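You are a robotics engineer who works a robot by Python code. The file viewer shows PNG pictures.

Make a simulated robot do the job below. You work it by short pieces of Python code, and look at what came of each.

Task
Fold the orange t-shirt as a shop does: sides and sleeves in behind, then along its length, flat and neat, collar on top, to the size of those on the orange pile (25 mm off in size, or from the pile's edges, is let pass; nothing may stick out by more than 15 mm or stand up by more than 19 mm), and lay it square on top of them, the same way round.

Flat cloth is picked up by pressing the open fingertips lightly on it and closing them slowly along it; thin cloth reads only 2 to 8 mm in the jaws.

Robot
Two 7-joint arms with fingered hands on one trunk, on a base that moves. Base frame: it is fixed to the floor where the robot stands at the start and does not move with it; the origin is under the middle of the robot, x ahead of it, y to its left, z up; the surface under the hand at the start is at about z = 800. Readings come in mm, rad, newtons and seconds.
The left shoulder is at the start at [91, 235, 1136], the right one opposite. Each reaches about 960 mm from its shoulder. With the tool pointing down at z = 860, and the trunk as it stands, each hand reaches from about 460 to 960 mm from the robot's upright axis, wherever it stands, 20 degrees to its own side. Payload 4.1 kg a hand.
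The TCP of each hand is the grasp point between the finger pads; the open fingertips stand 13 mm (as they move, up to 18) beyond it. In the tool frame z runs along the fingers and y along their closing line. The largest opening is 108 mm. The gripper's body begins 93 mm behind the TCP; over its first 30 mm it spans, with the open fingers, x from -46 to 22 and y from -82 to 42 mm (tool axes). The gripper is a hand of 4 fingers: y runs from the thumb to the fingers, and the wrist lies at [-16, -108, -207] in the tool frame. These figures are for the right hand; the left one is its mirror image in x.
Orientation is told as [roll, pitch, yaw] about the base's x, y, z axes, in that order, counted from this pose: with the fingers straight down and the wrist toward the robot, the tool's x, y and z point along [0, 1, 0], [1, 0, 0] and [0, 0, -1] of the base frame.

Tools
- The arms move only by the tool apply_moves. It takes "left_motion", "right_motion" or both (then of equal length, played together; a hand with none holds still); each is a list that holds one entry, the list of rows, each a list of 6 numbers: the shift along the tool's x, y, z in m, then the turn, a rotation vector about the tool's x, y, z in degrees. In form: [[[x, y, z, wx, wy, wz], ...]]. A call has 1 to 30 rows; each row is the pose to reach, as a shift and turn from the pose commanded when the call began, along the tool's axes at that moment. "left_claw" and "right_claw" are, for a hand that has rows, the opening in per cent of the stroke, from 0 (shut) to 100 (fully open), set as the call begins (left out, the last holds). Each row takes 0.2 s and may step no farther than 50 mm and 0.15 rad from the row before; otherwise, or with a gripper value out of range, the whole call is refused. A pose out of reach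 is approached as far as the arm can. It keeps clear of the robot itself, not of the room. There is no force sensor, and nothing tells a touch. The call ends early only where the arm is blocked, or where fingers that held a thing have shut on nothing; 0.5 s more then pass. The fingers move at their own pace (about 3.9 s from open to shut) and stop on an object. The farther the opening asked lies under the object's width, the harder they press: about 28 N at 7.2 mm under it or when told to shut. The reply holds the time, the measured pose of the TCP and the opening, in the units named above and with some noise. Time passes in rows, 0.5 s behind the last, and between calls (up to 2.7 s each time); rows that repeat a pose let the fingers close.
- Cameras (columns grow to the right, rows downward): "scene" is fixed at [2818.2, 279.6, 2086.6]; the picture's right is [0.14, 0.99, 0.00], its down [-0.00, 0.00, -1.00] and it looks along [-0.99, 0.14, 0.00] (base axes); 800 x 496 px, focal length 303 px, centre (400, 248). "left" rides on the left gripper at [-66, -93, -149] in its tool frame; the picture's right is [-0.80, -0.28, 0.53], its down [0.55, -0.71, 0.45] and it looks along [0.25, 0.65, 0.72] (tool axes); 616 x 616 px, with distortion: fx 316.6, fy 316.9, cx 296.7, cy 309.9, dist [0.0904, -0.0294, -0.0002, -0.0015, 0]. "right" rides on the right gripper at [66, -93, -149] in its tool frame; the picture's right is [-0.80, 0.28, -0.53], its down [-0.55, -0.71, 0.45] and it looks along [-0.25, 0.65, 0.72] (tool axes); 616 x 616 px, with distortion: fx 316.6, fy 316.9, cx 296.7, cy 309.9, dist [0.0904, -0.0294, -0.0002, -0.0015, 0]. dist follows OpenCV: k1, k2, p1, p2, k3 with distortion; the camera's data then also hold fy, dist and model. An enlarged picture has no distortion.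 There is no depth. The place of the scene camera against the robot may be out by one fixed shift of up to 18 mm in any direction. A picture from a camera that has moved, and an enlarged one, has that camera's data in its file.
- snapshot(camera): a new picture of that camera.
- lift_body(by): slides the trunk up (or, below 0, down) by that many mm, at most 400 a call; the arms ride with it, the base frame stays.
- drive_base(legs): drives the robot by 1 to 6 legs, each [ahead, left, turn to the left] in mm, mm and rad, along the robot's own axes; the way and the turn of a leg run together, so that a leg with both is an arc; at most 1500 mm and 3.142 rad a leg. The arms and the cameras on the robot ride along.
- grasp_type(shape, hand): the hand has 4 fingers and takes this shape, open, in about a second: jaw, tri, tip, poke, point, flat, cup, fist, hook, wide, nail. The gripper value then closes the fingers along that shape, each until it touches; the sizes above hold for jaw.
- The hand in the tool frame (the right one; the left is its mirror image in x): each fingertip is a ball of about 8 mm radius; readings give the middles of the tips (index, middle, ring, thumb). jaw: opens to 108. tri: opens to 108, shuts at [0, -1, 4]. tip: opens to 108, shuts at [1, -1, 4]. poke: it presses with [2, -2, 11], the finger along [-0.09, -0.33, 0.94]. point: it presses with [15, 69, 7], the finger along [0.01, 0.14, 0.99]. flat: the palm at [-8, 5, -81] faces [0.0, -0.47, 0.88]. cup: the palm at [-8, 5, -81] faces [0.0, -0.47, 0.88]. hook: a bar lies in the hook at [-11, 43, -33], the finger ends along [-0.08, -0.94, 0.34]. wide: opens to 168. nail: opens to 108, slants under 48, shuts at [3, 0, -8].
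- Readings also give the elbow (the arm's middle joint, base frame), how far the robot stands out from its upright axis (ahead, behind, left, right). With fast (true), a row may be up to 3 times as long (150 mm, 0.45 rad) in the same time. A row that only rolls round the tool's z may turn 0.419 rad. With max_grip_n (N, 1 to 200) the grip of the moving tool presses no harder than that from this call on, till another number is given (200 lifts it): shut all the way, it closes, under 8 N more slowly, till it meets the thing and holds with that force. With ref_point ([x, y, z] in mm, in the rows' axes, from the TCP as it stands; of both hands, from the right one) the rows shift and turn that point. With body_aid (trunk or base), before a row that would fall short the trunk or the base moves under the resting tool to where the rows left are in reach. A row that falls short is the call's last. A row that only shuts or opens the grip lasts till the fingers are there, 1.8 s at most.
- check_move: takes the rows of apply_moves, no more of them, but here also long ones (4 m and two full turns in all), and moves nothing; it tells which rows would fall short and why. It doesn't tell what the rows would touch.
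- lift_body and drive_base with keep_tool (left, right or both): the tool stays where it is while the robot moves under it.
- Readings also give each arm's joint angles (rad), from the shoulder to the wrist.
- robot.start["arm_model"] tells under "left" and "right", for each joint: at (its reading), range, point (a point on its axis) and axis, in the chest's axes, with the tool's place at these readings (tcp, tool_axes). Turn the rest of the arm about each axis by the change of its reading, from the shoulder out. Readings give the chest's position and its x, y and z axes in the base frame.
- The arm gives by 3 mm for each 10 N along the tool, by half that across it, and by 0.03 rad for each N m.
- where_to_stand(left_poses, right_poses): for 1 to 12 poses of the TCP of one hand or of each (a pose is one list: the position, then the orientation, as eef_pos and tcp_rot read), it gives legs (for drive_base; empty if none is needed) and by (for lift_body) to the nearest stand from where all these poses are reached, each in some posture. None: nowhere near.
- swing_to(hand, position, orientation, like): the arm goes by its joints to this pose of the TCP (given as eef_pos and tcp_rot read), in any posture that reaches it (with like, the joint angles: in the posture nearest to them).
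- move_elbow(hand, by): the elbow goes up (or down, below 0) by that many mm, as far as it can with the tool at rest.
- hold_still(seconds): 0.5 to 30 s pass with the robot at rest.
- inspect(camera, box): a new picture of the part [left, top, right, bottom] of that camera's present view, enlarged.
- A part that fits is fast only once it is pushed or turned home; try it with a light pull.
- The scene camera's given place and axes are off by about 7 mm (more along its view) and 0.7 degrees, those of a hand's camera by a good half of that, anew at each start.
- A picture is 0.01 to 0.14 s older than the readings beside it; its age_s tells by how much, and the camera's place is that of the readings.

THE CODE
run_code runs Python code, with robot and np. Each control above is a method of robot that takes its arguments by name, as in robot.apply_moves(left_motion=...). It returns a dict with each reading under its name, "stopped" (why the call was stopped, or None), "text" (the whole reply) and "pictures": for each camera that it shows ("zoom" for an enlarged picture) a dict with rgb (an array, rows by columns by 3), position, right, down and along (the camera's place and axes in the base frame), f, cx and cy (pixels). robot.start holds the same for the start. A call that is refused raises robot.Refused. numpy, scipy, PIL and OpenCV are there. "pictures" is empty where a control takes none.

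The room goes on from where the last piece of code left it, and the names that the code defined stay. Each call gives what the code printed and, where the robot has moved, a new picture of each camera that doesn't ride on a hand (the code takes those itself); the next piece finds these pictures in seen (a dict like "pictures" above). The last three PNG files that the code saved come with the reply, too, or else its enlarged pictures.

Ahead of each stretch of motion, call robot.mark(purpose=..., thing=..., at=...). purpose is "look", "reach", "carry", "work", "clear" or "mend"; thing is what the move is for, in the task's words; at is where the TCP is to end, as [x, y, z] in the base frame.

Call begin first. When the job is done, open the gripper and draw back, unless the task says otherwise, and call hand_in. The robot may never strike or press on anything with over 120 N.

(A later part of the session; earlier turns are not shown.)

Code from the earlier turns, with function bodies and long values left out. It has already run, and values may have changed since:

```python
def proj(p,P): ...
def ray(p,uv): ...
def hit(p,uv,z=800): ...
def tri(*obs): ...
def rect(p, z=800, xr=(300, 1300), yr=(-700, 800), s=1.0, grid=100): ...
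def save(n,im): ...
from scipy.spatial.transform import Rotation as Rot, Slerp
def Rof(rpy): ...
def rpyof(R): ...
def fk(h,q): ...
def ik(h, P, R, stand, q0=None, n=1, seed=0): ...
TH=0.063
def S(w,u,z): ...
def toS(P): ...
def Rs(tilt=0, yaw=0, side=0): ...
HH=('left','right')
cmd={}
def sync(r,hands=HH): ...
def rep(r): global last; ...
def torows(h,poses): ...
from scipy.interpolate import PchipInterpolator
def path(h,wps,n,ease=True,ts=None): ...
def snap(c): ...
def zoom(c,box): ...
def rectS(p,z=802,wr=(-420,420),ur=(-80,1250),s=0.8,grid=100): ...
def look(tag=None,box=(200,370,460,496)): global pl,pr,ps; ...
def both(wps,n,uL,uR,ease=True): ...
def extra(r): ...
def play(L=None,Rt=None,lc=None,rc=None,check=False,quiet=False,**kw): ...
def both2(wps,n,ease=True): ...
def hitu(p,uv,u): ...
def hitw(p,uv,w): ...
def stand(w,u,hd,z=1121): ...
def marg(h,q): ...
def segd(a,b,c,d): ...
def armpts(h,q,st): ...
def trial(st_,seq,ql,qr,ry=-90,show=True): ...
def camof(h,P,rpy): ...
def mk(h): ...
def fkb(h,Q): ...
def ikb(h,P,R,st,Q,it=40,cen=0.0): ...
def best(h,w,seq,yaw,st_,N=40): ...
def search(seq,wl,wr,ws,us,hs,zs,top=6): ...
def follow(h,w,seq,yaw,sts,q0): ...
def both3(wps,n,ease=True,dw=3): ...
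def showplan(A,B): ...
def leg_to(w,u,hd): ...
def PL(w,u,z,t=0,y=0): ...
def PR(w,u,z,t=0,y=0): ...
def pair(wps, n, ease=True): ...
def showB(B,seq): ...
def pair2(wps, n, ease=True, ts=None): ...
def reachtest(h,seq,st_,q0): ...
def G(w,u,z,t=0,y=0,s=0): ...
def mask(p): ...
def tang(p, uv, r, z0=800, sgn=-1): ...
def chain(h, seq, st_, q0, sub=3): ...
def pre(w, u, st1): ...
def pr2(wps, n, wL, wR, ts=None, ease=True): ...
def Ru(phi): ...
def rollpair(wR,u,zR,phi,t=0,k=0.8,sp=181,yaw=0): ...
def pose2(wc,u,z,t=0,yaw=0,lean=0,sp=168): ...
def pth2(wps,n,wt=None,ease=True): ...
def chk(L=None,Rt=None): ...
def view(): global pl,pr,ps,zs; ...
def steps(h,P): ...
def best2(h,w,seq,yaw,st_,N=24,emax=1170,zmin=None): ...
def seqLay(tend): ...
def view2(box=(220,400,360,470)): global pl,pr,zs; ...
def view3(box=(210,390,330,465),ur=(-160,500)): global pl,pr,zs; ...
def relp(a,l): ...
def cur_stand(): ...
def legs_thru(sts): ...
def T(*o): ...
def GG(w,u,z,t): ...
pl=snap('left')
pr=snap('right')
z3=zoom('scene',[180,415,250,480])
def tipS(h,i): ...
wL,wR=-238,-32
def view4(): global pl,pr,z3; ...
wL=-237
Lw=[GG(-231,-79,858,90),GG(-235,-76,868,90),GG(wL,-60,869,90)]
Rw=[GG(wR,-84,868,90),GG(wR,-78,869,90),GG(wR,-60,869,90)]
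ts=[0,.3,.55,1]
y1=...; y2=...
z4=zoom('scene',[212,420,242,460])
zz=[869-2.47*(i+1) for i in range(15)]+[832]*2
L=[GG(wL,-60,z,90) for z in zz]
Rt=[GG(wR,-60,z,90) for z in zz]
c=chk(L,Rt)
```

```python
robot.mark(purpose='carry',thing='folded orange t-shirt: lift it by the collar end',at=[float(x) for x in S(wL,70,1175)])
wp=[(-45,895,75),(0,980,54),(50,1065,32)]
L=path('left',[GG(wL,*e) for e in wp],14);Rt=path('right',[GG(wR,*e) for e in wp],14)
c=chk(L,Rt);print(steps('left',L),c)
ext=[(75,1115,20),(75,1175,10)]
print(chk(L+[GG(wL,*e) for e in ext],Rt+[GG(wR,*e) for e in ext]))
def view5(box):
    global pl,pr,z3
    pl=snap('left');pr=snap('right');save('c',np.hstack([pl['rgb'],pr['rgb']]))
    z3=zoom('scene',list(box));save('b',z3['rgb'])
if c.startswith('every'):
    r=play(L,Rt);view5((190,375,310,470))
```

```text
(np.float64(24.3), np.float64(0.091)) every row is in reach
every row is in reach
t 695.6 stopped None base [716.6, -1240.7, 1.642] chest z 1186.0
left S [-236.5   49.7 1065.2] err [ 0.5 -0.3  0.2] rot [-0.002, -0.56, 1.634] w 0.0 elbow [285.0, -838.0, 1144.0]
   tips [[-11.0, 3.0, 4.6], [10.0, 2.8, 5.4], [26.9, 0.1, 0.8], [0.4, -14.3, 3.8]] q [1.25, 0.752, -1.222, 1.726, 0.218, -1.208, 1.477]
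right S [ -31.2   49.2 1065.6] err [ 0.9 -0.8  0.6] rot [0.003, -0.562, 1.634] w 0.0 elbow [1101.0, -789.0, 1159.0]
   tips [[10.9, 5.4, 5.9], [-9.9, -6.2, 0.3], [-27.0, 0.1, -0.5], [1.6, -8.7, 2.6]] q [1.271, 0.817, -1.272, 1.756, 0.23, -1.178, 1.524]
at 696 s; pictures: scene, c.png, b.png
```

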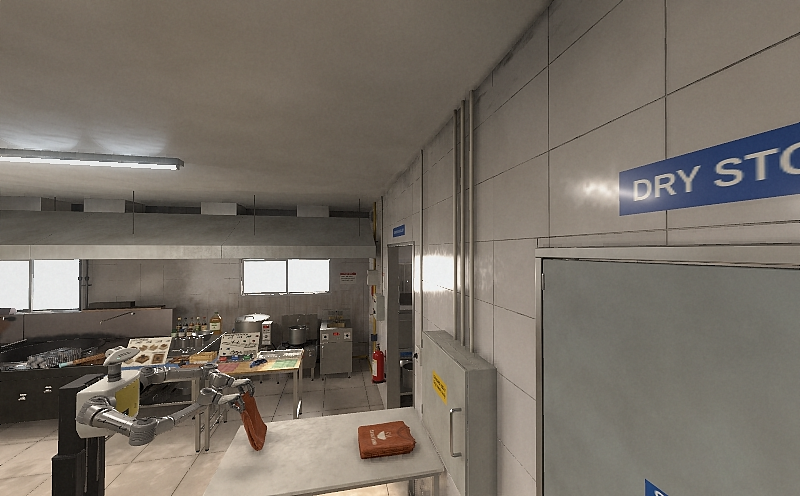

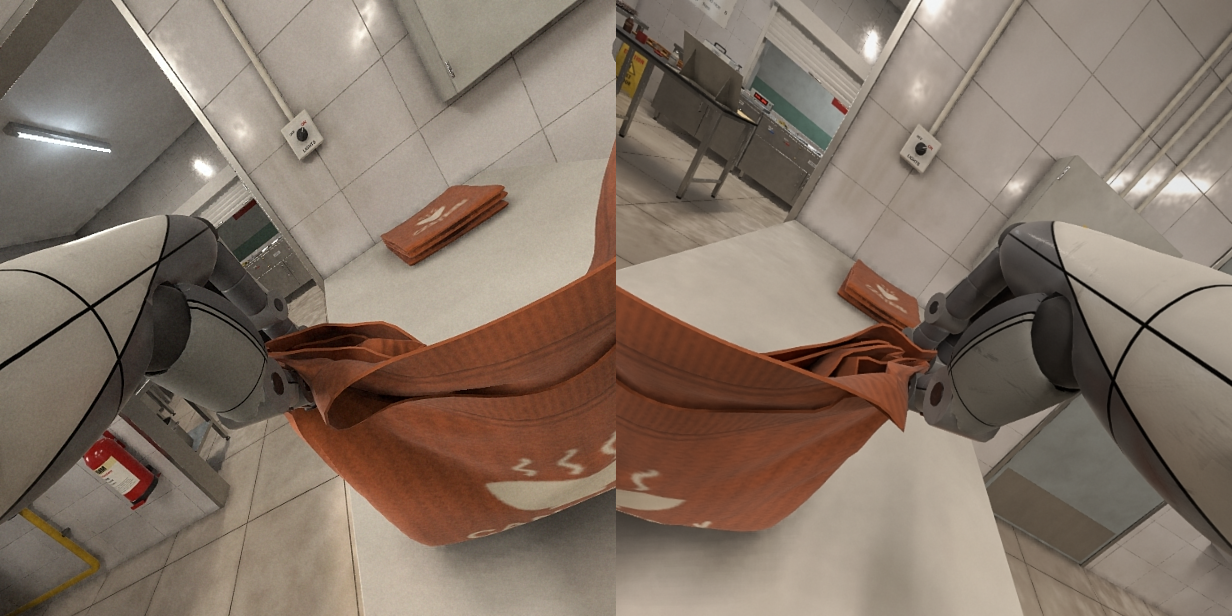

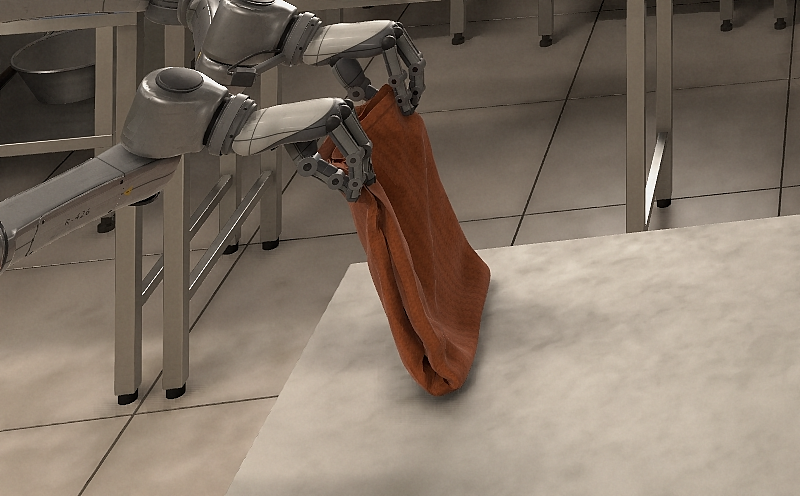

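```python
y1=zoom('left',[220,280,400,460]);y2=zoom('right',[200,280,380,460]);save('a',np.hstack([y1['rgb'],y2['rgb']]))
z4=zoom('scene',[228,383,262,420]);save('b',z4['rgb'])
z5=zoom('scene',[225,383,280,455]);save('c',z5['rgb'])
```

```text
at 696 s; pictures: a.png, b.png, c.png
```

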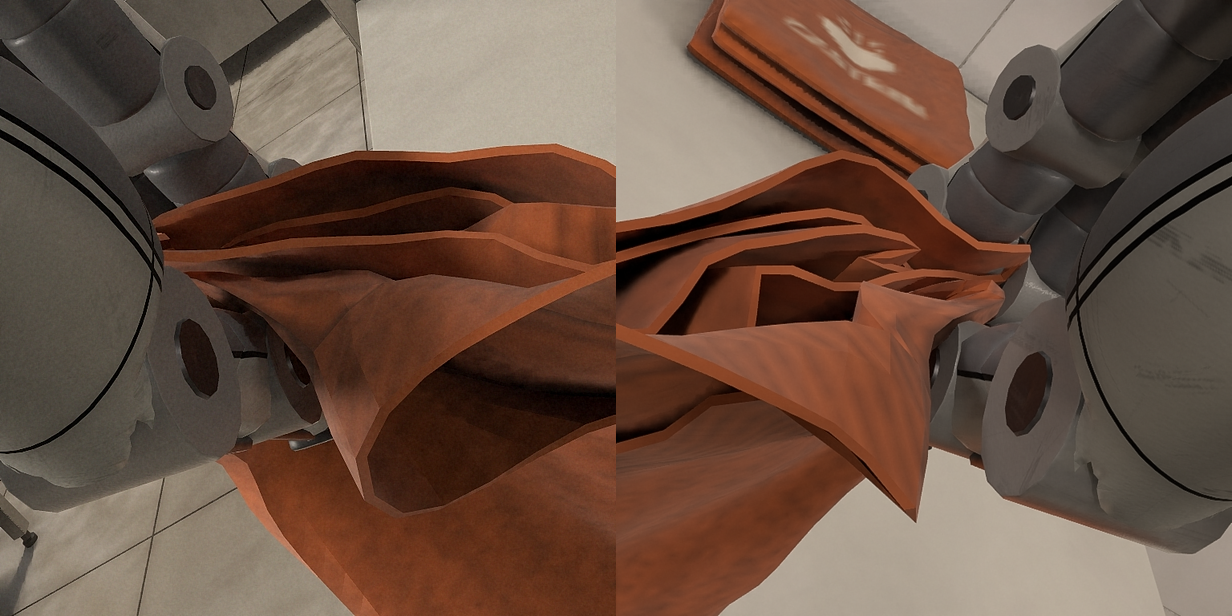

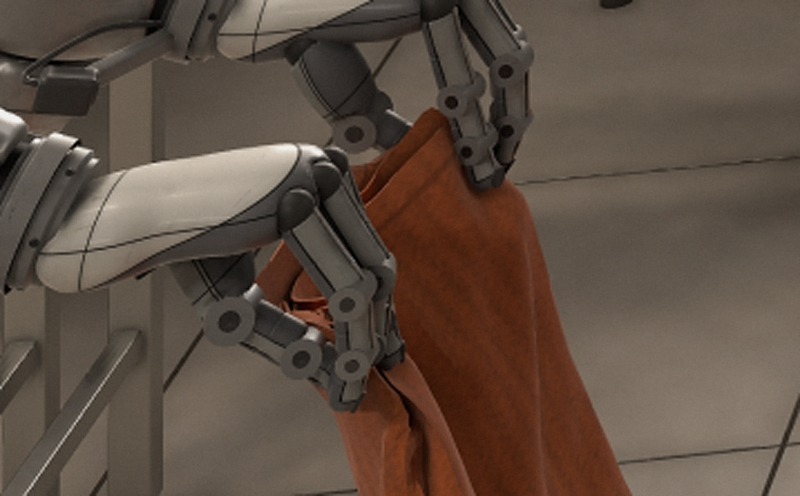

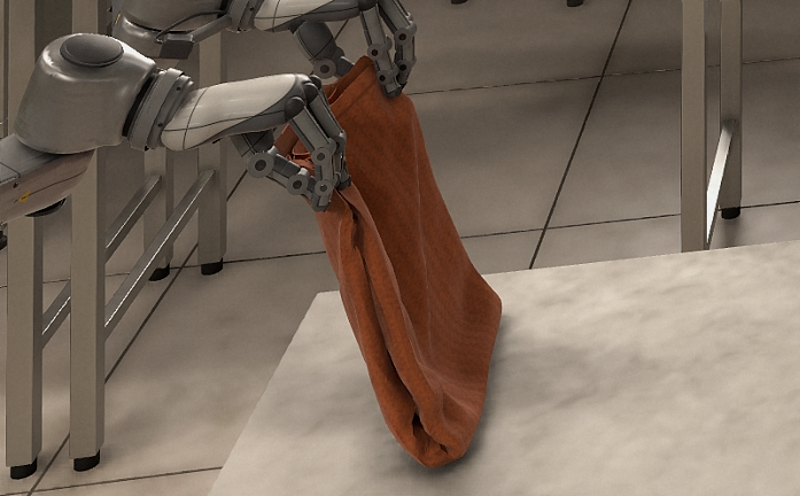

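```python
def relpose(P,st1,dz=0):
    (w,u),dy=pre(*toS(P[0])[:2],st1)
    return (S(w,u,P[0][2]-dz),Rot.from_euler('z',np.radians(dy)).as_matrix()@P[1])
WLp,WRp=-32.5,172.5
def layseq(te): return [(745,1175,5),(760,1135,3),(830,1120,-2),(890,1075,te*.3),(950,1010,te*.6),(1005,945,te*.85),(1045,895,te),(1062,878,te),(1100,880,te*.8),(1140,885,te*.3),(1120,960,0)]
def testlay(st1,dz,te):
    out=[]
    for h,w0,w in (('left',wL,WLp),('right',wR,WRp)):
        P0=GG(w0,60,1150-dz*0.5,15);P1=relpose(GG(w,*layseq(te)[0]),st1,dz)
        mid=[((1-f)*P0[0]+f*P1[0],Slerp([0,1],Rot.from_matrix([P0[1],P1[1]]))(f).as_matrix()) for f in (0,.25,.5,.75)]
        out.append(mid+[relpose(GG(w,*e),st1,dz) for e in layseq(te)])
    return robot.check_move(left_motion=[torows('left',out[0])],right_motion=[torows('right',out[1])])['text']
for st1 in [(-500,520,50),(-500,580,50),(-500,640,50),(-500,560,58),(-500,640,42)]:
    for dz in (0,80):
        t=testlay(st1,dz,-22);print(st1,dz,' | '.join(x[:150] for x in t.split('\n') if 'row' in x))
```

```text
(-500, 520, 50) 0 left hand would fall short: row 5 (row 5: the arm would meet the robot's body; short by 17.0 mm and 0.035 rad; the last pose is in reach with the trun | right hand would fall short: row 11, 12, 13, 14, 15 (row 11: the arm is stretched; short by 15.0 mm and 0.017 rad; another posture of the arm reaches 
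(-500, 520, 50) 80 right hand would fall short: row 11, 12, 13, 14, 15 (row 11: the arm is stretched; short by 30.0 mm and 0.035 rad; the last pose is in reach with the 
(-500, 580, 50) 0 left hand would fall short: row 5, 6 (row 5: the arm would meet the robot's body; short by 66.0 mm and 0.087 rad; the last pose is in reach with the t
(-500, 580, 50) 80 left hand would fall short: row 5, 6 (row 5: the arm would meet the robot's body; short by 52.0 mm and 0.07 rad; the last pose is in reach with the tr | right hand would fall short: row 13, 14 (row 13: the arm is stretched; short by 20.0 mm and 0.035 rad; another posture of the arm reaches the last pos
(-500, 640, 50) 0 left hand would fall short: row 5, 6, 7 (row 5: the arm would meet the robot's body; short by 122.0 mm and 0.157 rad; the last pose is in reach with t
(-500, 640, 50) 80 left hand would fall short: row 5, 6, 7 (row 5: the arm would meet the robot's body; short by 109.0 mm and 0.14 rad; the last pose is in reach with th
(-500, 560, 58) 0 left hand would fall short: row 5, 6, 7 (row 5: the arm would meet the robot's body; short by 95.0 mm and 0.105 rad; the last pose is in reach with th
(-500, 560, 58) 80 left hand would fall short: row 5, 6, 7 (row 5: the arm would meet the robot's body; short by 94.0 mm and 0.105 rad; the last pose is in reach with th
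(-500, 640, 42) 0 left hand would fall short: row 5, 6 (row 5: the arm would meet the robot's body; short by 65.0 mm and 0.105 rad; the last pose is in reach with the t
(-500, 640, 42) 80 left hand would fall short: row 5, 6 (row 5: the arm would meet the robot's body; short by 54.0 mm and 0.087 rad; another posture of the arm reaches t
at 696 s; pictures: scene
```

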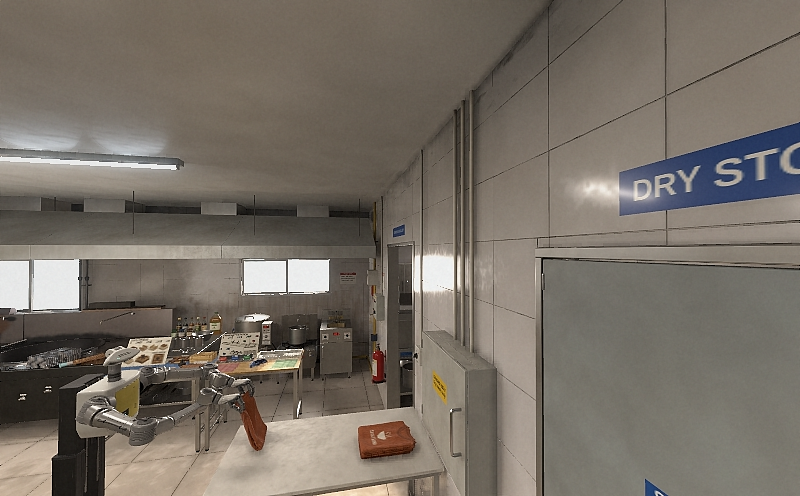

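```python
def layseq(te,t0=-10): return [(750,1175,t0),(760,1135,t0),(830,1120,t0),(890,1075,(2*t0+te)/3),(950,1010,(t0+te)/2),(1005,945,te*.9),(1045,895,te),(1062,878,te),(1100,880,te*.8),(1140,885,te*.3),(1120,960,0)]
import re
res=[]
for st1 in [(-495,600,40),(-495,620,35),(-495,660,35),(-495,680,28),(-495,580,46),(-495,620,44),(-520,660,35),(-495,720,22)]:
    for dz in (0,70):
        t=testlay(st1,dz,-20);m=' | '.join(re.sub(r'; (the last|another|no clear).*','',x)[:130] for x in t.split('\n') if 'row' in x);print(st1,dz,m)
```

```text
(-495, 600, 40) 0 right hand would fall short: row 13, 14 (row 13: the arm is stretched; short by 28.0 mm and 0.052 rad
(-495, 600, 40) 70 right hand would fall short: row 12, 13, 14, 15 (row 12: the arm is stretched; short by 12.0 mm and 0.0 rad
(-495, 620, 35) 0 right hand would fall short: row 12, 13, 14 (row 12: the arm is stretched; short by 3.0 mm and 0.0 rad
(-495, 620, 35) 70 right hand would fall short: row 12, 13, 14, 15 (row 12: the arm is stretched; short by 23.0 mm and 0.0 rad
(-495, 660, 35) 0 every row is in reach
(-495, 660, 35) 70 right hand would fall short: row 13, 14 (row 13: the arm is stretched; short by 4.0 mm and 0.0 rad
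(-495, 680, 28) 0 right hand would fall short: row 13, 14 (row 13: the arm is stretched; short by 9.0 mm and 0.017 rad
(-495, 680, 28) 70 right hand would fall short: row 13, 14 (row 13: the arm is stretched; short by 39.0 mm and 0.07 rad
(-495, 580, 46) 0 right hand would fall short: row 13, 14 (row 13: the arm is stretched; short by 7.0 mm and 0.017 rad
(-495, 580, 46) 70 right hand would fall short: row 13, 14 (row 13: the arm is stretched; short by 35.0 mm and 0.07 rad
(-495, 620, 44) 0 every row is in reach
(-495, 620, 44) 70 every row is in reach
(-520, 660, 35) 0 right hand would fall short: row 13, 14 (row 13: the arm is stretched; short by 13.0 mm and 0.017 rad
(-520, 660, 35) 70 right hand would fall short: row 12, 13, 14 (row 12: the arm is stretched; short by 5.0 mm and 0.0 rad
(-495, 720, 22) 0 right hand would fall short: row 14 (row 14: the arm is stretched; short by 11.0 mm and 0.035 rad
(-495, 720, 22) 70 right hand would fall short: row 13, 14 (row 13: the arm is stretched; short by 34.0 mm and 0.052 rad
at 696 s; pictures: scene
```

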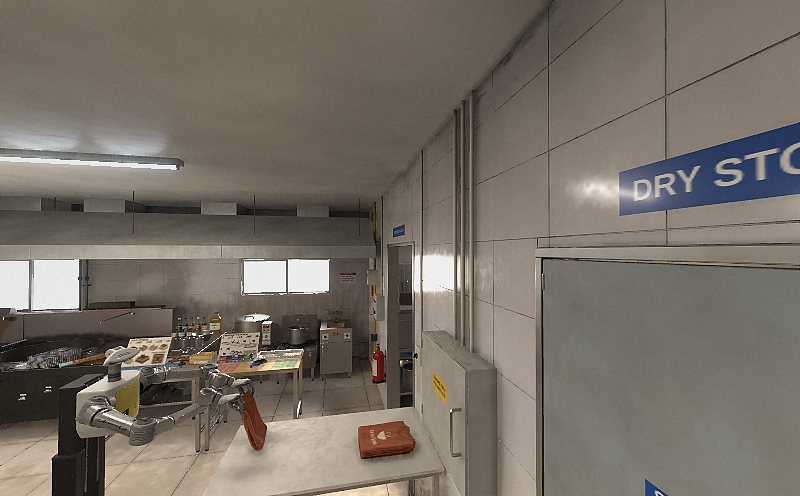

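```python
for st1 in [(-495,635,44),(-495,650,42),(-495,650,44)]:
    t=testlay(st1,0,-20);m=' | '.join(re.sub(r'; (the last|another|no clear).*','',x)[:130] for x in t.split('\n') if 'row' in x);print(st1,m)
ST2=(-495,628,43)
SP=205.
def duo(wps,n,ts=None,ease=True,sp=None):
    # wps: centre w,u,z,tilt,yaw ; rigid pair
    cl,cr=toS(cmd['left'][0]),toS(cmd['right'][0]);c0=(cl+cr)/2;d=cr-cl
    y0=90+np.degrees(np.arctan2(d[1],d[0]));s0=np.linalg.norm(d[:2])
    zt=cmd['left'][1][:,2];t0=np.degrees(np.arctan2(np.hypot(zt[0],zt[1])*np.sign(zt[:2]@np.array([np.cos(TH+np.radians(y0)),np.sin(TH+np.radians(y0))])),-zt[2]))
    W=np.array([[*c0,t0,y0,s0]]+[[*x,sp or s0] for x in wps],float)
    if ts is None:
        dd=np.linalg.norm(np.diff(W[:,:3],axis=0),axis=1)+2*np.abs(np.diff(W[:,3:5],axis=0)).sum(1)+1e-6;ts=np.r_[0,np.cumsum(dd)]/dd.sum()
    t=np.arange(1,n+1)/n
    if ease: t=0.4*t+0.6*(0.5-0.5*np.cos(np.pi*t))
    X=PchipInterpolator(ts,W,axis=0)(np.clip(t,0,1)) if len(W)>2 else W[0]+np.outer(t,W[1]-W[0])
    L=[];Rr=[]
    for w,u,z,tt,y,s in X:
        a=np.radians(y-90);e=np.array([np.cos(a),np.sin(a)])*s/2
        L.append(G(w-e[0],u-e[1],z,tt,y));Rr.append(G(w+e[0],u+e[1],z,tt,y))
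    return L,Rr
(wc,uc),dy=pre(70,735,ST2);print(wc,uc,dy)
L,Rt=duo([(-134,66,1115,20,90),(-125,50,1170,8,93),((wc-125)/2,(uc+50)/2,1180,0,92+dy/2),(wc,uc,1180,-8,90+dy)],30,ts=[0,.17,.33,.66,1])
print(steps('left',L),steps('right',Rt));print(chk(L,Rt))
for a_,b_ in list(zip(L,Rt))[::3]: print(np.round(toS(a_[0])),np.round(toS(b_[0])))
```

```text
(-495, 635, 44) left hand would fall short: row 5 (row 5: the arm would meet the robot's body; short by 11.0 mm and 0.017 rad
(-495, 650, 42) left hand would fall short: row 5 (row 5: the arm would meet the robot's body; short by 10.0 mm and 0.017 rad
(-495, 650, 44) left hand would fall short: row 5, 6 (row 5: the arm would meet the robot's body; short by 23.0 mm and 0.035 rad
166.0754061399075 -270.90858592243495 47.47003585115698
(np.float64(41.9), np.float64(0.066)) (np.float64(30.4), np.float64(0.066))
left hand would fall short: row 29, 30 (row 29: the arm would meet the robot's body; short by 5.0 mm and 0.0 rad; the last pose is in reach with the trunk moved by 100.0 mm; with body_aid the robot looks for a place from which the rows are in reach)
[-237.   53. 1069.] [ -32.   53. 1069.]
[-237.   62. 1087.] [ -32.   62. 1087.]
[-236.   66. 1115.] [ -32.   66. 1115.]
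[-231.   54. 1160.] [ -26.   60. 1160.]
[-207.   14. 1174.] [  -4.   38. 1174.]
[-137.  -76. 1179.] [  59.  -16. 1179.]
[ -64. -164. 1180.] [ 119.  -72. 1180.]
[  -6. -232. 1180.] [ 163. -116. 1180.]
[  43. -288. 1180.] [ 198. -154. 1180.]
[  80. -328. 1180.] [ 224. -182. 1180.]
at 696 s; pictures: scene
```

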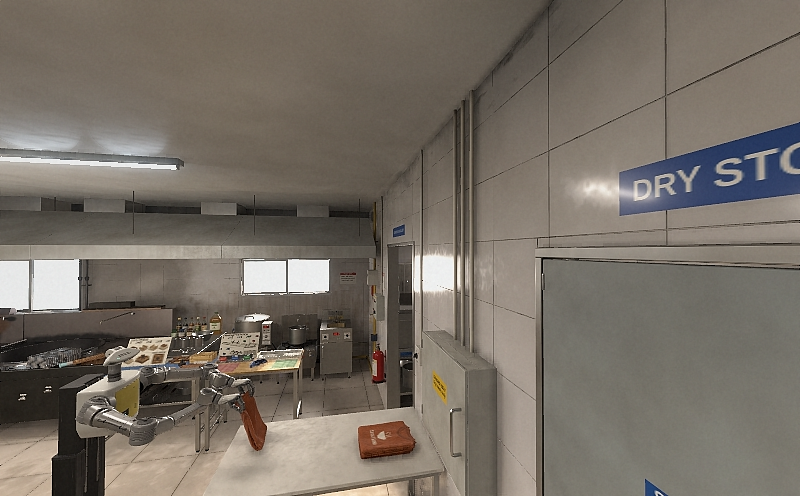

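```python
ST2=(-495,620,43.5)
(wc,uc),dy=pre(70,752,ST2);print(wc,uc,dy)
L,Rt=duo([(-134,66,1115,20,90),(-125,50,1168,8,93),((wc-125)/2,(uc+50)/2,1176,0,92+dy/2),(wc,uc,1176,-10,90+dy)],30,ts=[0,.16,.31,.66,1])
print(steps('left',L),steps('right',Rt));c=chk(L,Rt);print(c)
if c.startswith('every'):
    robot.mark(purpose='carry',thing='folded orange t-shirt to the orange pile',at=[float(x) for x in S(WLp,1062,878)])
    r=play(L,Rt);view5((120,370,280,496))
    legs,tr=legs_thru([(-690,-330,62),(-690,150,43.5),ST2])
    print(np.round(legs,2));print(np.round(tr[::2]));print(np.linalg.norm(tr[:,:2]-[-325,-20],axis=1).min())
```

```text
152.05352555839664 -256.5124734578869 46.97003585115698
(np.float64(37.6), np.float64(0.062)) (np.float64(27.0), np.float64(0.062))
every row is in reach
t 703.0 stopped None base [716.6, -1240.7, 1.642] chest z 1185.5
left S [  84.  -332.4 1176.2] err [ 2.  -0.8  0.2] rot [0.0, 0.175, 2.456] w 0.0 elbow [609.0, -874.0, 1425.0]
   tips [[-9.6, 2.4, 4.2], [10.0, 2.8, 5.4], [26.9, 0.1, 0.8], [0.7, -12.5, 3.3]] q [2.243, 0.162, -1.288, 1.595, 1.946, -1.829, 2.683]
right S [ 223.  -183.6 1176.4] err [ 1.1 -2.   0.4] rot [0.004, 0.175, 2.456] w 0.0 elbow [1269.0, -962.0, 1300.0]
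   tips [[11.3, 5.6, 4.6], [-10.2, -6.9, 1.4], [-27.0, 0.1, -0.5], [1.6, -8.7, 2.6]] q [1.391, 1.536, -0.908, 1.897, 1.948, -1.386, -0.054]
[[ 2.8864e+02  6.4596e+02 -5.0000e-01]
 [ 3.8375e+02  2.9181e+02 -3.2000e-01]
 [ 4.6497e+02  2.0670e+02  0.0000e+00]]
[[-201. -730.   88.]
 [-324. -660.   82.]
 [-440. -579.   76.]
 [-548. -487.   71.]
 [-645. -385.   65.]
 [-697. -282.   60.]
 [-706. -186.   56.]
 [-709.  -90.   53.]
 [-706.    6.   49.]
 [-697.  102.   45.]
 [-670.  197.   44.]
 [-632.  291.   44.]
 [-592.  385.   44.]
 [-554.  479.   44.]
 [-514.  573.   44.]]
382.21267831525233
at 704 s; pictures: scene, c.png, b.png
```

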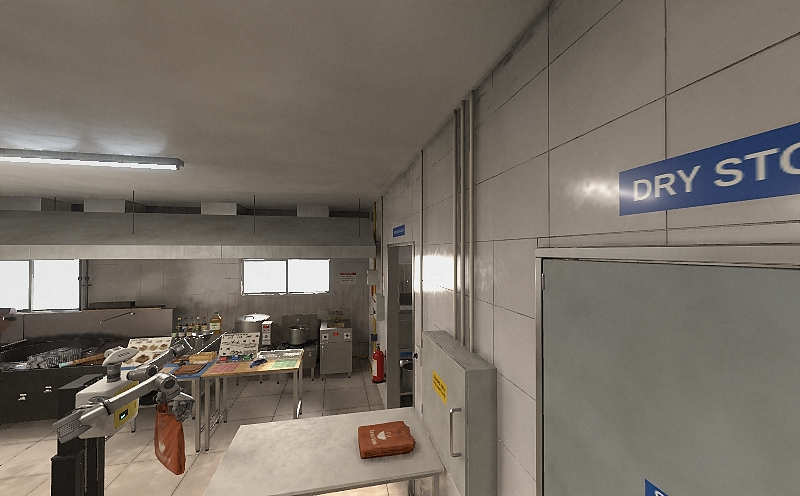

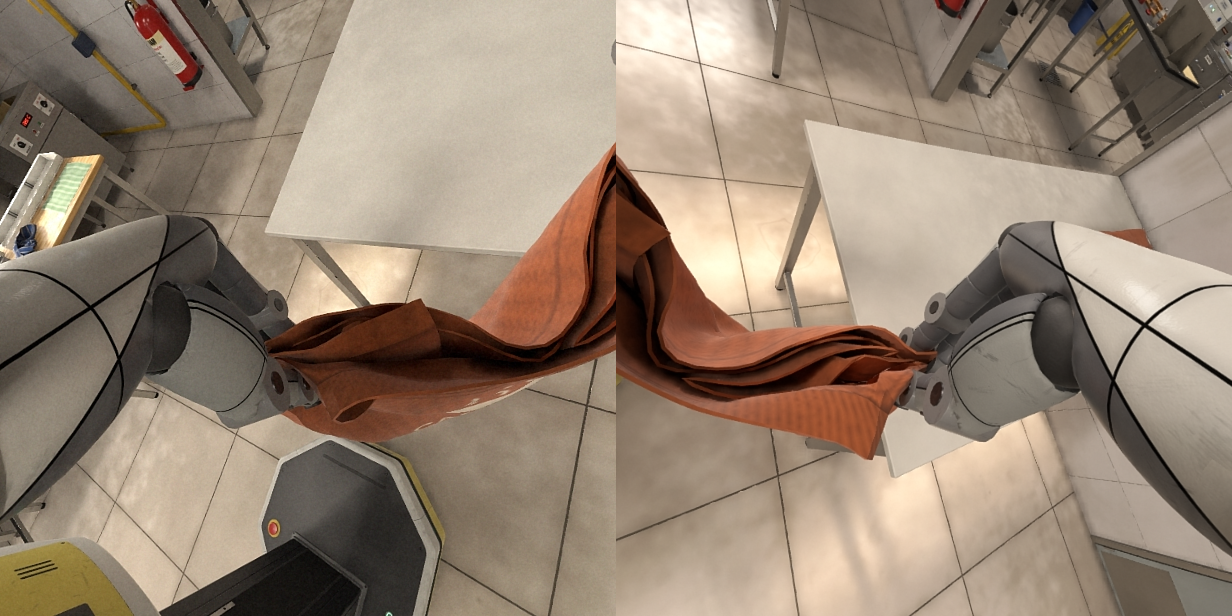

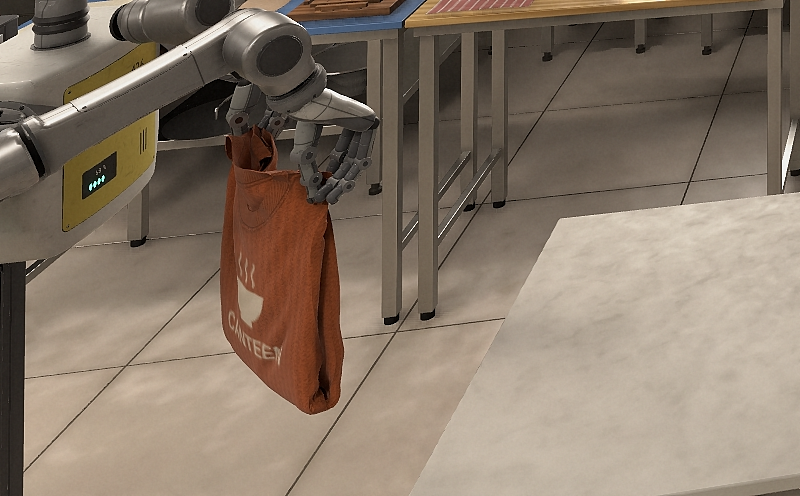

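```python
y1=zoom('left',[240,260,460,480]);y2=zoom('right',[156,260,376,480]);save('a',np.hstack([y1['rgb'],y2['rgb']]))
z4=zoom('scene',[150,388,205,425]);save('b',z4['rgb'])
z5=zoom('scene',[135,390,215,480]);save('c',z5['rgb'])
```

```text
at 704 s; pictures: a.png, b.png, c.png
```

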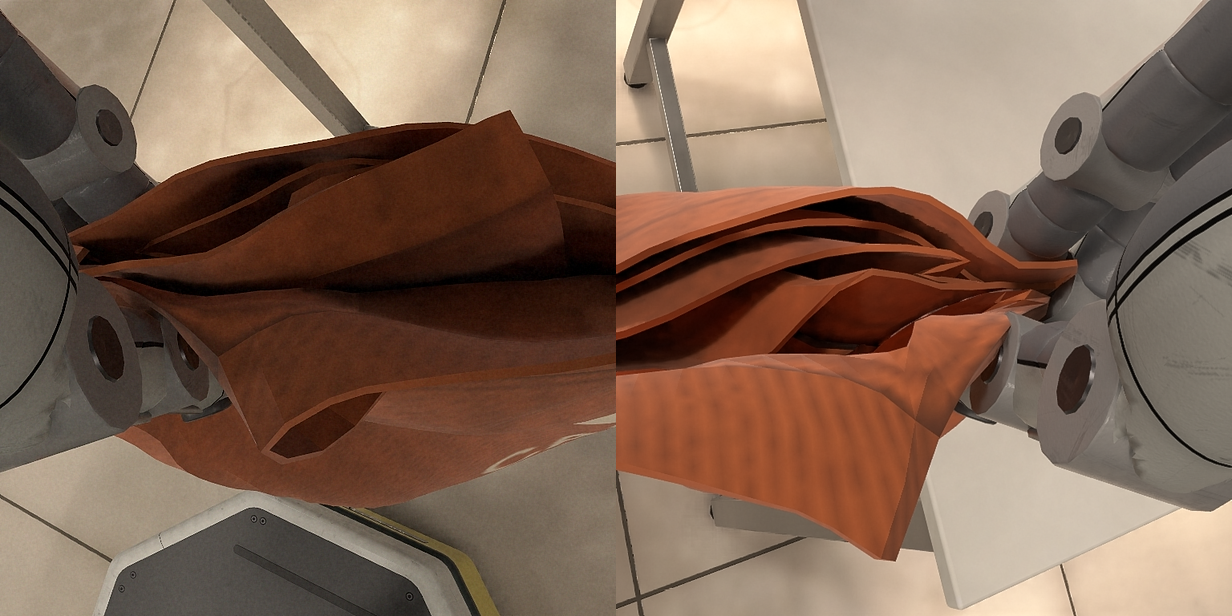

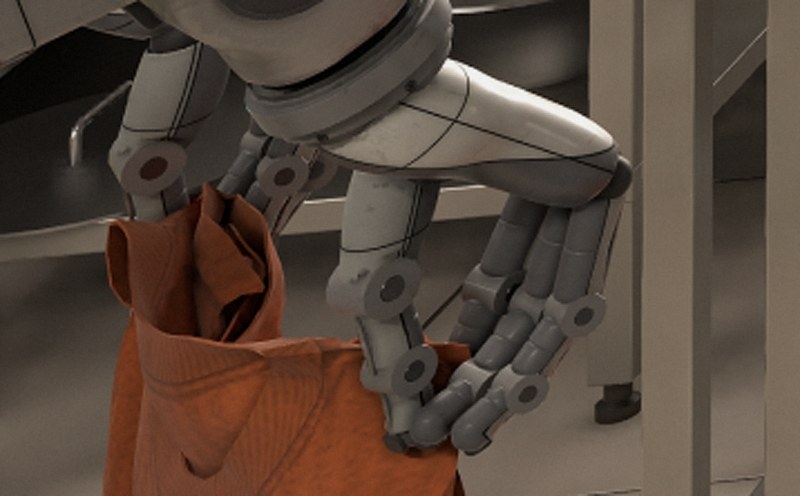

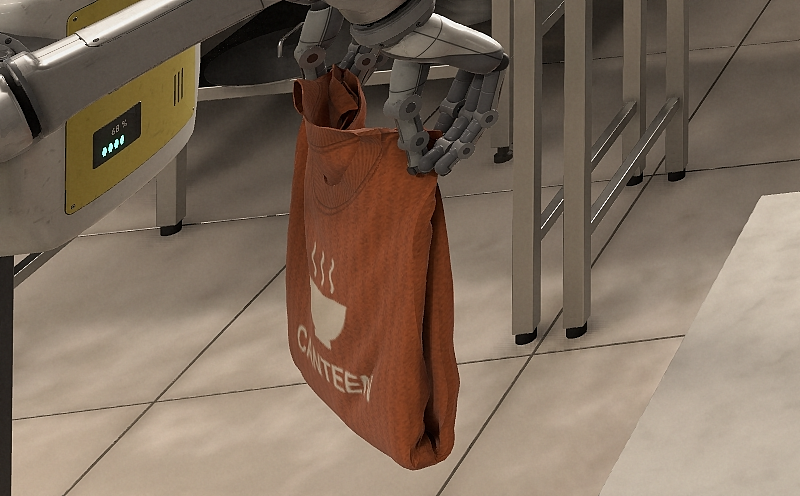

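```python
r=robot.drive_base(legs=legs);rep(r);extra(r);sync(r);last=r
print(cur_stand())
view5((300,365,440,470))
```

```text
t 713.8 stopped None base [270.5, 116.5, 0.818] chest z 1185.5
left S [ -27.3  748.7 1176.3] err [-1.7720e+02  1.0711e+03  3.0000e-01] rot [0.0, 0.175, 1.635] w 0.0 elbow [472.0, 442.0, 1425.0]
   tips [[-10.0, 2.9, 4.5], [10.0, 2.8, 5.4], [26.9, 0.1, 0.8], [0.7, -12.5, 3.3]] q [2.243, 0.162, -1.288, 1.593, 1.946, -1.831, 2.683]
right S [ 176.3  748.4 1176.1] err [-1.042e+02  9.252e+02  1.000e-01] rot [0.004, 0.175, 1.635] w 0.0 elbow [857.0, -101.0, 1300.0]
   tips [[11.3, 5.6, 4.6], [-10.4, -5.5, 1.0], [-27.0, 0.1, -0.5], [0.8, -8.5, 2.9]] q [1.389, 1.536, -0.908, 1.899, 1.948, -1.386, -0.054]
(np.float64(-496.8), np.float64(623.0), np.float64(43.258313532377144))
at 715 s; pictures: scene, c.png, b.png
```

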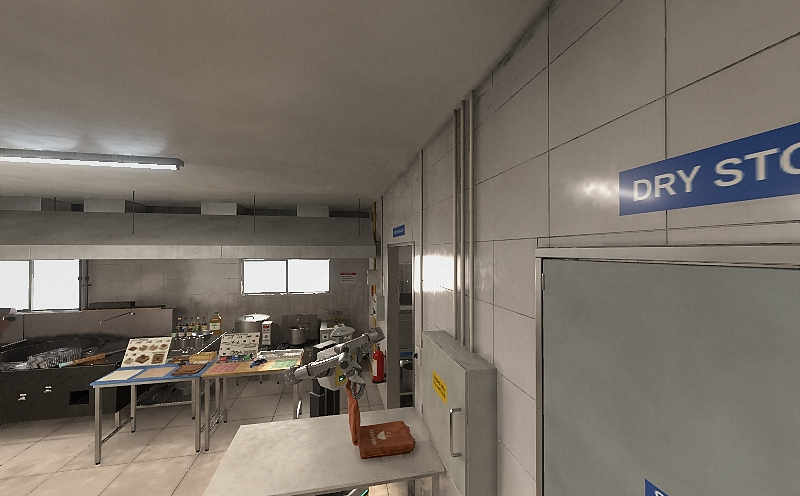

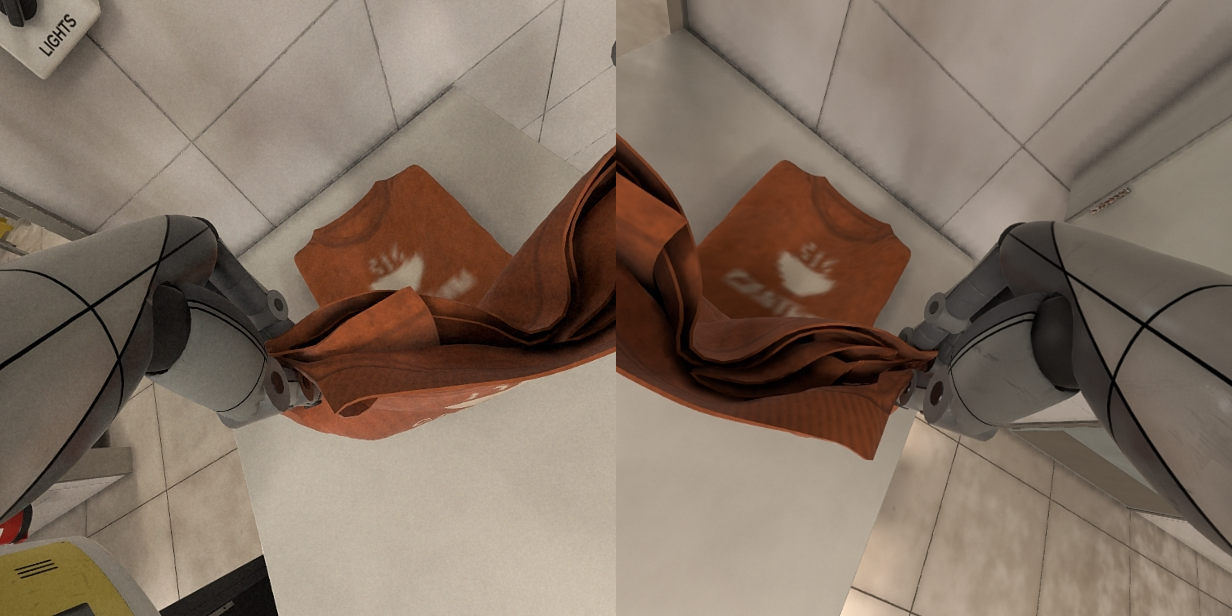

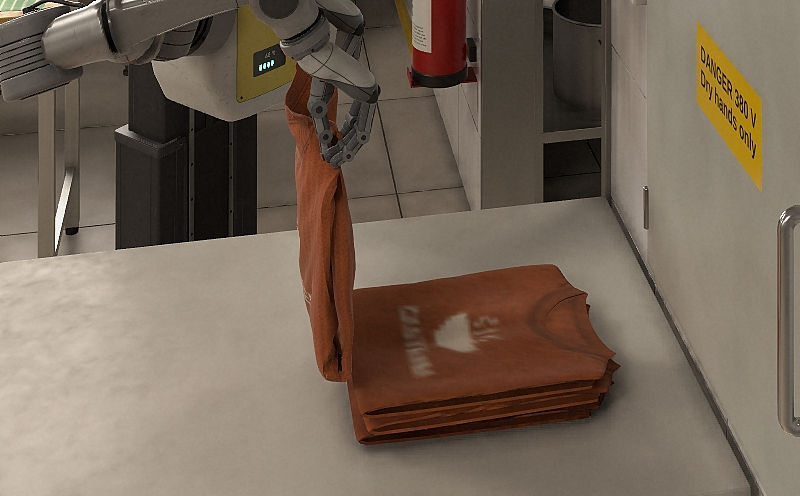

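```python
a=rectS(pl,z=855,wr=(-140,280),ur=(680,1250),s=1.4,grid=50);b=rectS(pr,z=855,wr=(-140,280),ur=(680,1250),s=1.4,grid=50)
z6=zoom('scene',[345,410,425,465])
d=rectS(z6,z=855,wr=(-140,280),ur=(680,1250),s=1.4,grid=50)
save('a',np.vstack([a,b]));save('b',d);save('c',z6['rgb'])
for nm,uL,uR in [('near corner',(296,254),(788-616,160)),('near tip',(313,231),(813-616,176)),('far tip',(377,181),(890-616,222)),('far corner',(414,165),(911-616,249))]:
    print(nm,T((pl,uL),(pr,uR)))
```

```text
near corner (array([ -56., 1070.,  884.]), ([0.4, 0.4],))
near tip (array([  -0., 1034.,  938.]), ([5.2, 5.2],))
far tip (array([ 132., 1099.,  880.]), ([2.3, 2.3],))
far corner (array([ 193., 1084.,  872.]), ([2.4, 2.4],))
at 715 s; pictures: a.png, b.png, c.png
```

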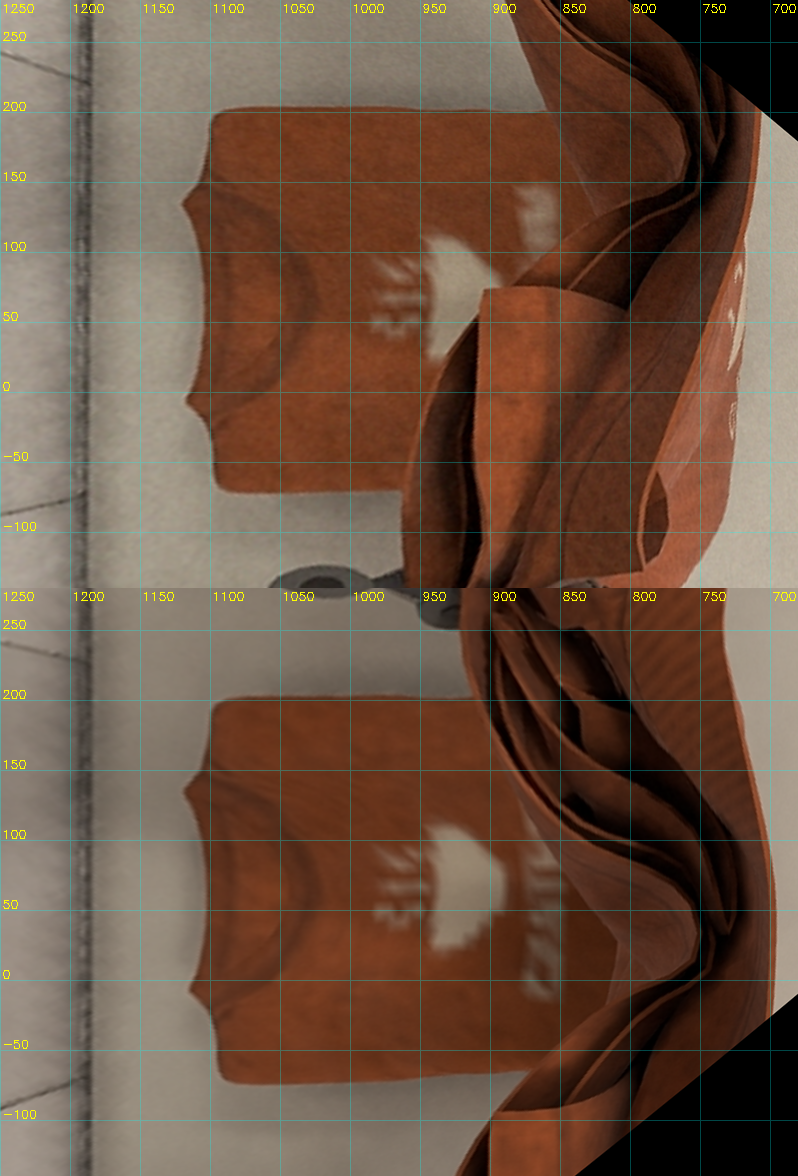

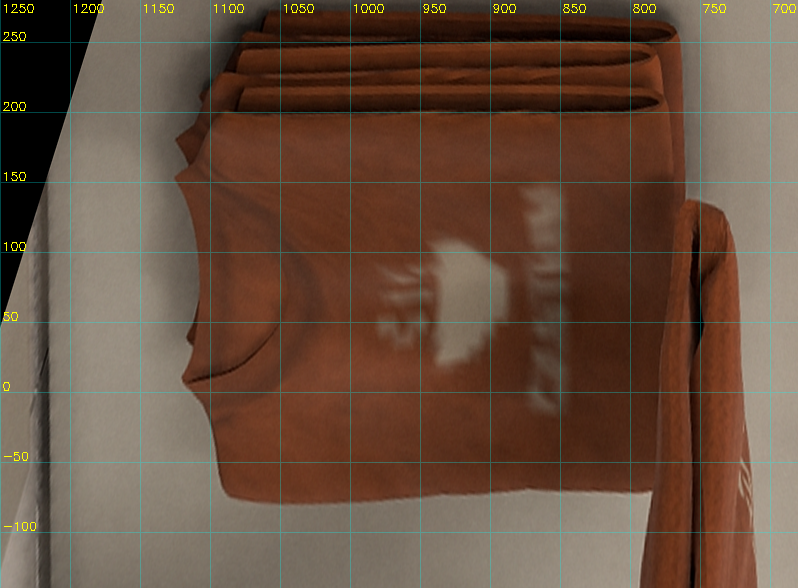

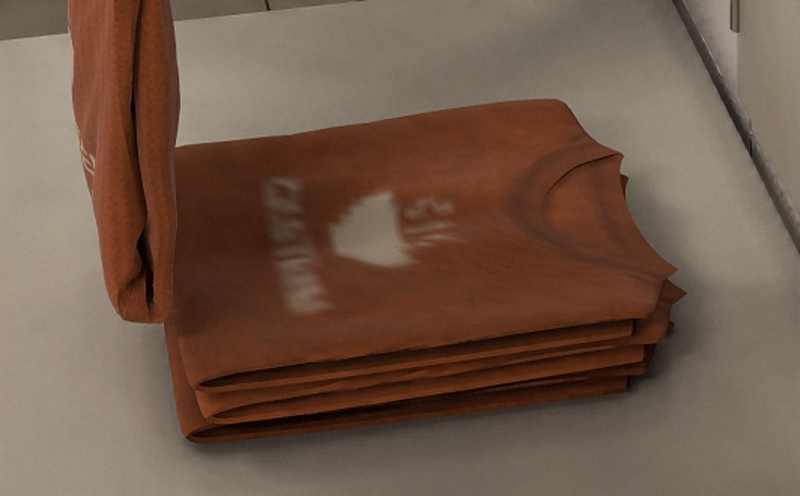

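```python
robot.mark(purpose='carry',thing='lay the folded orange t-shirt on the orange pile',at=[float(x) for x in S(WLp,1056,879)])
L,Rt=duo([(69,752,1135,-10,90),(69,775,1122,-10,90),(69,828,1108,-11,90),(69,886,1068,-13,90),(69,945,1005,-15,90)],22,sp=205)
print(steps('left',L),steps('right',Rt));c=chk(L,Rt);print(c)
def view6():
    global pl,pr,z6
    pl=snap('left');pr=snap('right');save('c',np.hstack([pl['rgb'],pr['rgb']]))
    z6=zoom('scene',[340,400,432,465]);save('b',z6['rgb'])
    a=rectS(pl,z=872,wr=(-140,280),ur=(680,1200),s=1.15,grid=50);b=rectS(pr,z=872,wr=(-140,280),ur=(680,1200),s=1.15,grid=50)
    d=rectS(z6,z=872,wr=(-140,280),ur=(680,1200),s=1.15,grid=50)
    save('a',np.vstack([np.hstack([a,b]),np.hstack([d,d*0])]))
    for h in HH: print(h,'elbow S',np.round(toS(last[h+'_elbow'])))
if c.startswith('every'):
    r=play(L,Rt);view6()
```

```text
(np.float64(16.9), np.float64(0.009)) (np.float64(16.9), np.float64(0.009))
every row is in reach
t 719.6 stopped None base [270.5, 116.5, 0.818] chest z 1189.5
left S [ -33.6  945.6 1005.1] err [-0.2  0.6  0.1] rot [0.004, 0.26, 1.639] w 0.0 elbow [425.0, 586.0, 1359.0]
   tips [[-9.9, 2.3, 3.9], [10.0, 2.8, 5.4], [26.9, 0.1, 0.8], [0.7, -12.5, 3.3]] q [1.953, 0.443, -1.681, 1.868, 1.656, -1.436, 2.574]
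right S [ 171.8  946.1 1005.1] err [0.2 1.1 0.1] rot [-0.002, 0.258, 1.634] w 0.0 elbow [885.0, 87.0, 1213.0]
   tips [[11.3, 5.6, 4.6], [-10.4, -5.5, 1.0], [-27.0, 0.1, -0.5], [0.6, -8.8, 3.3]] q [1.33, 0.993, -1.126, 1.63, 1.548, -1.246, 0.091]
left elbow S [-313. 1082. 1359.]
right elbow S [ 115.  555. 1213.]
at 720 s; pictures: scene, c.png, b.png, a.png
```

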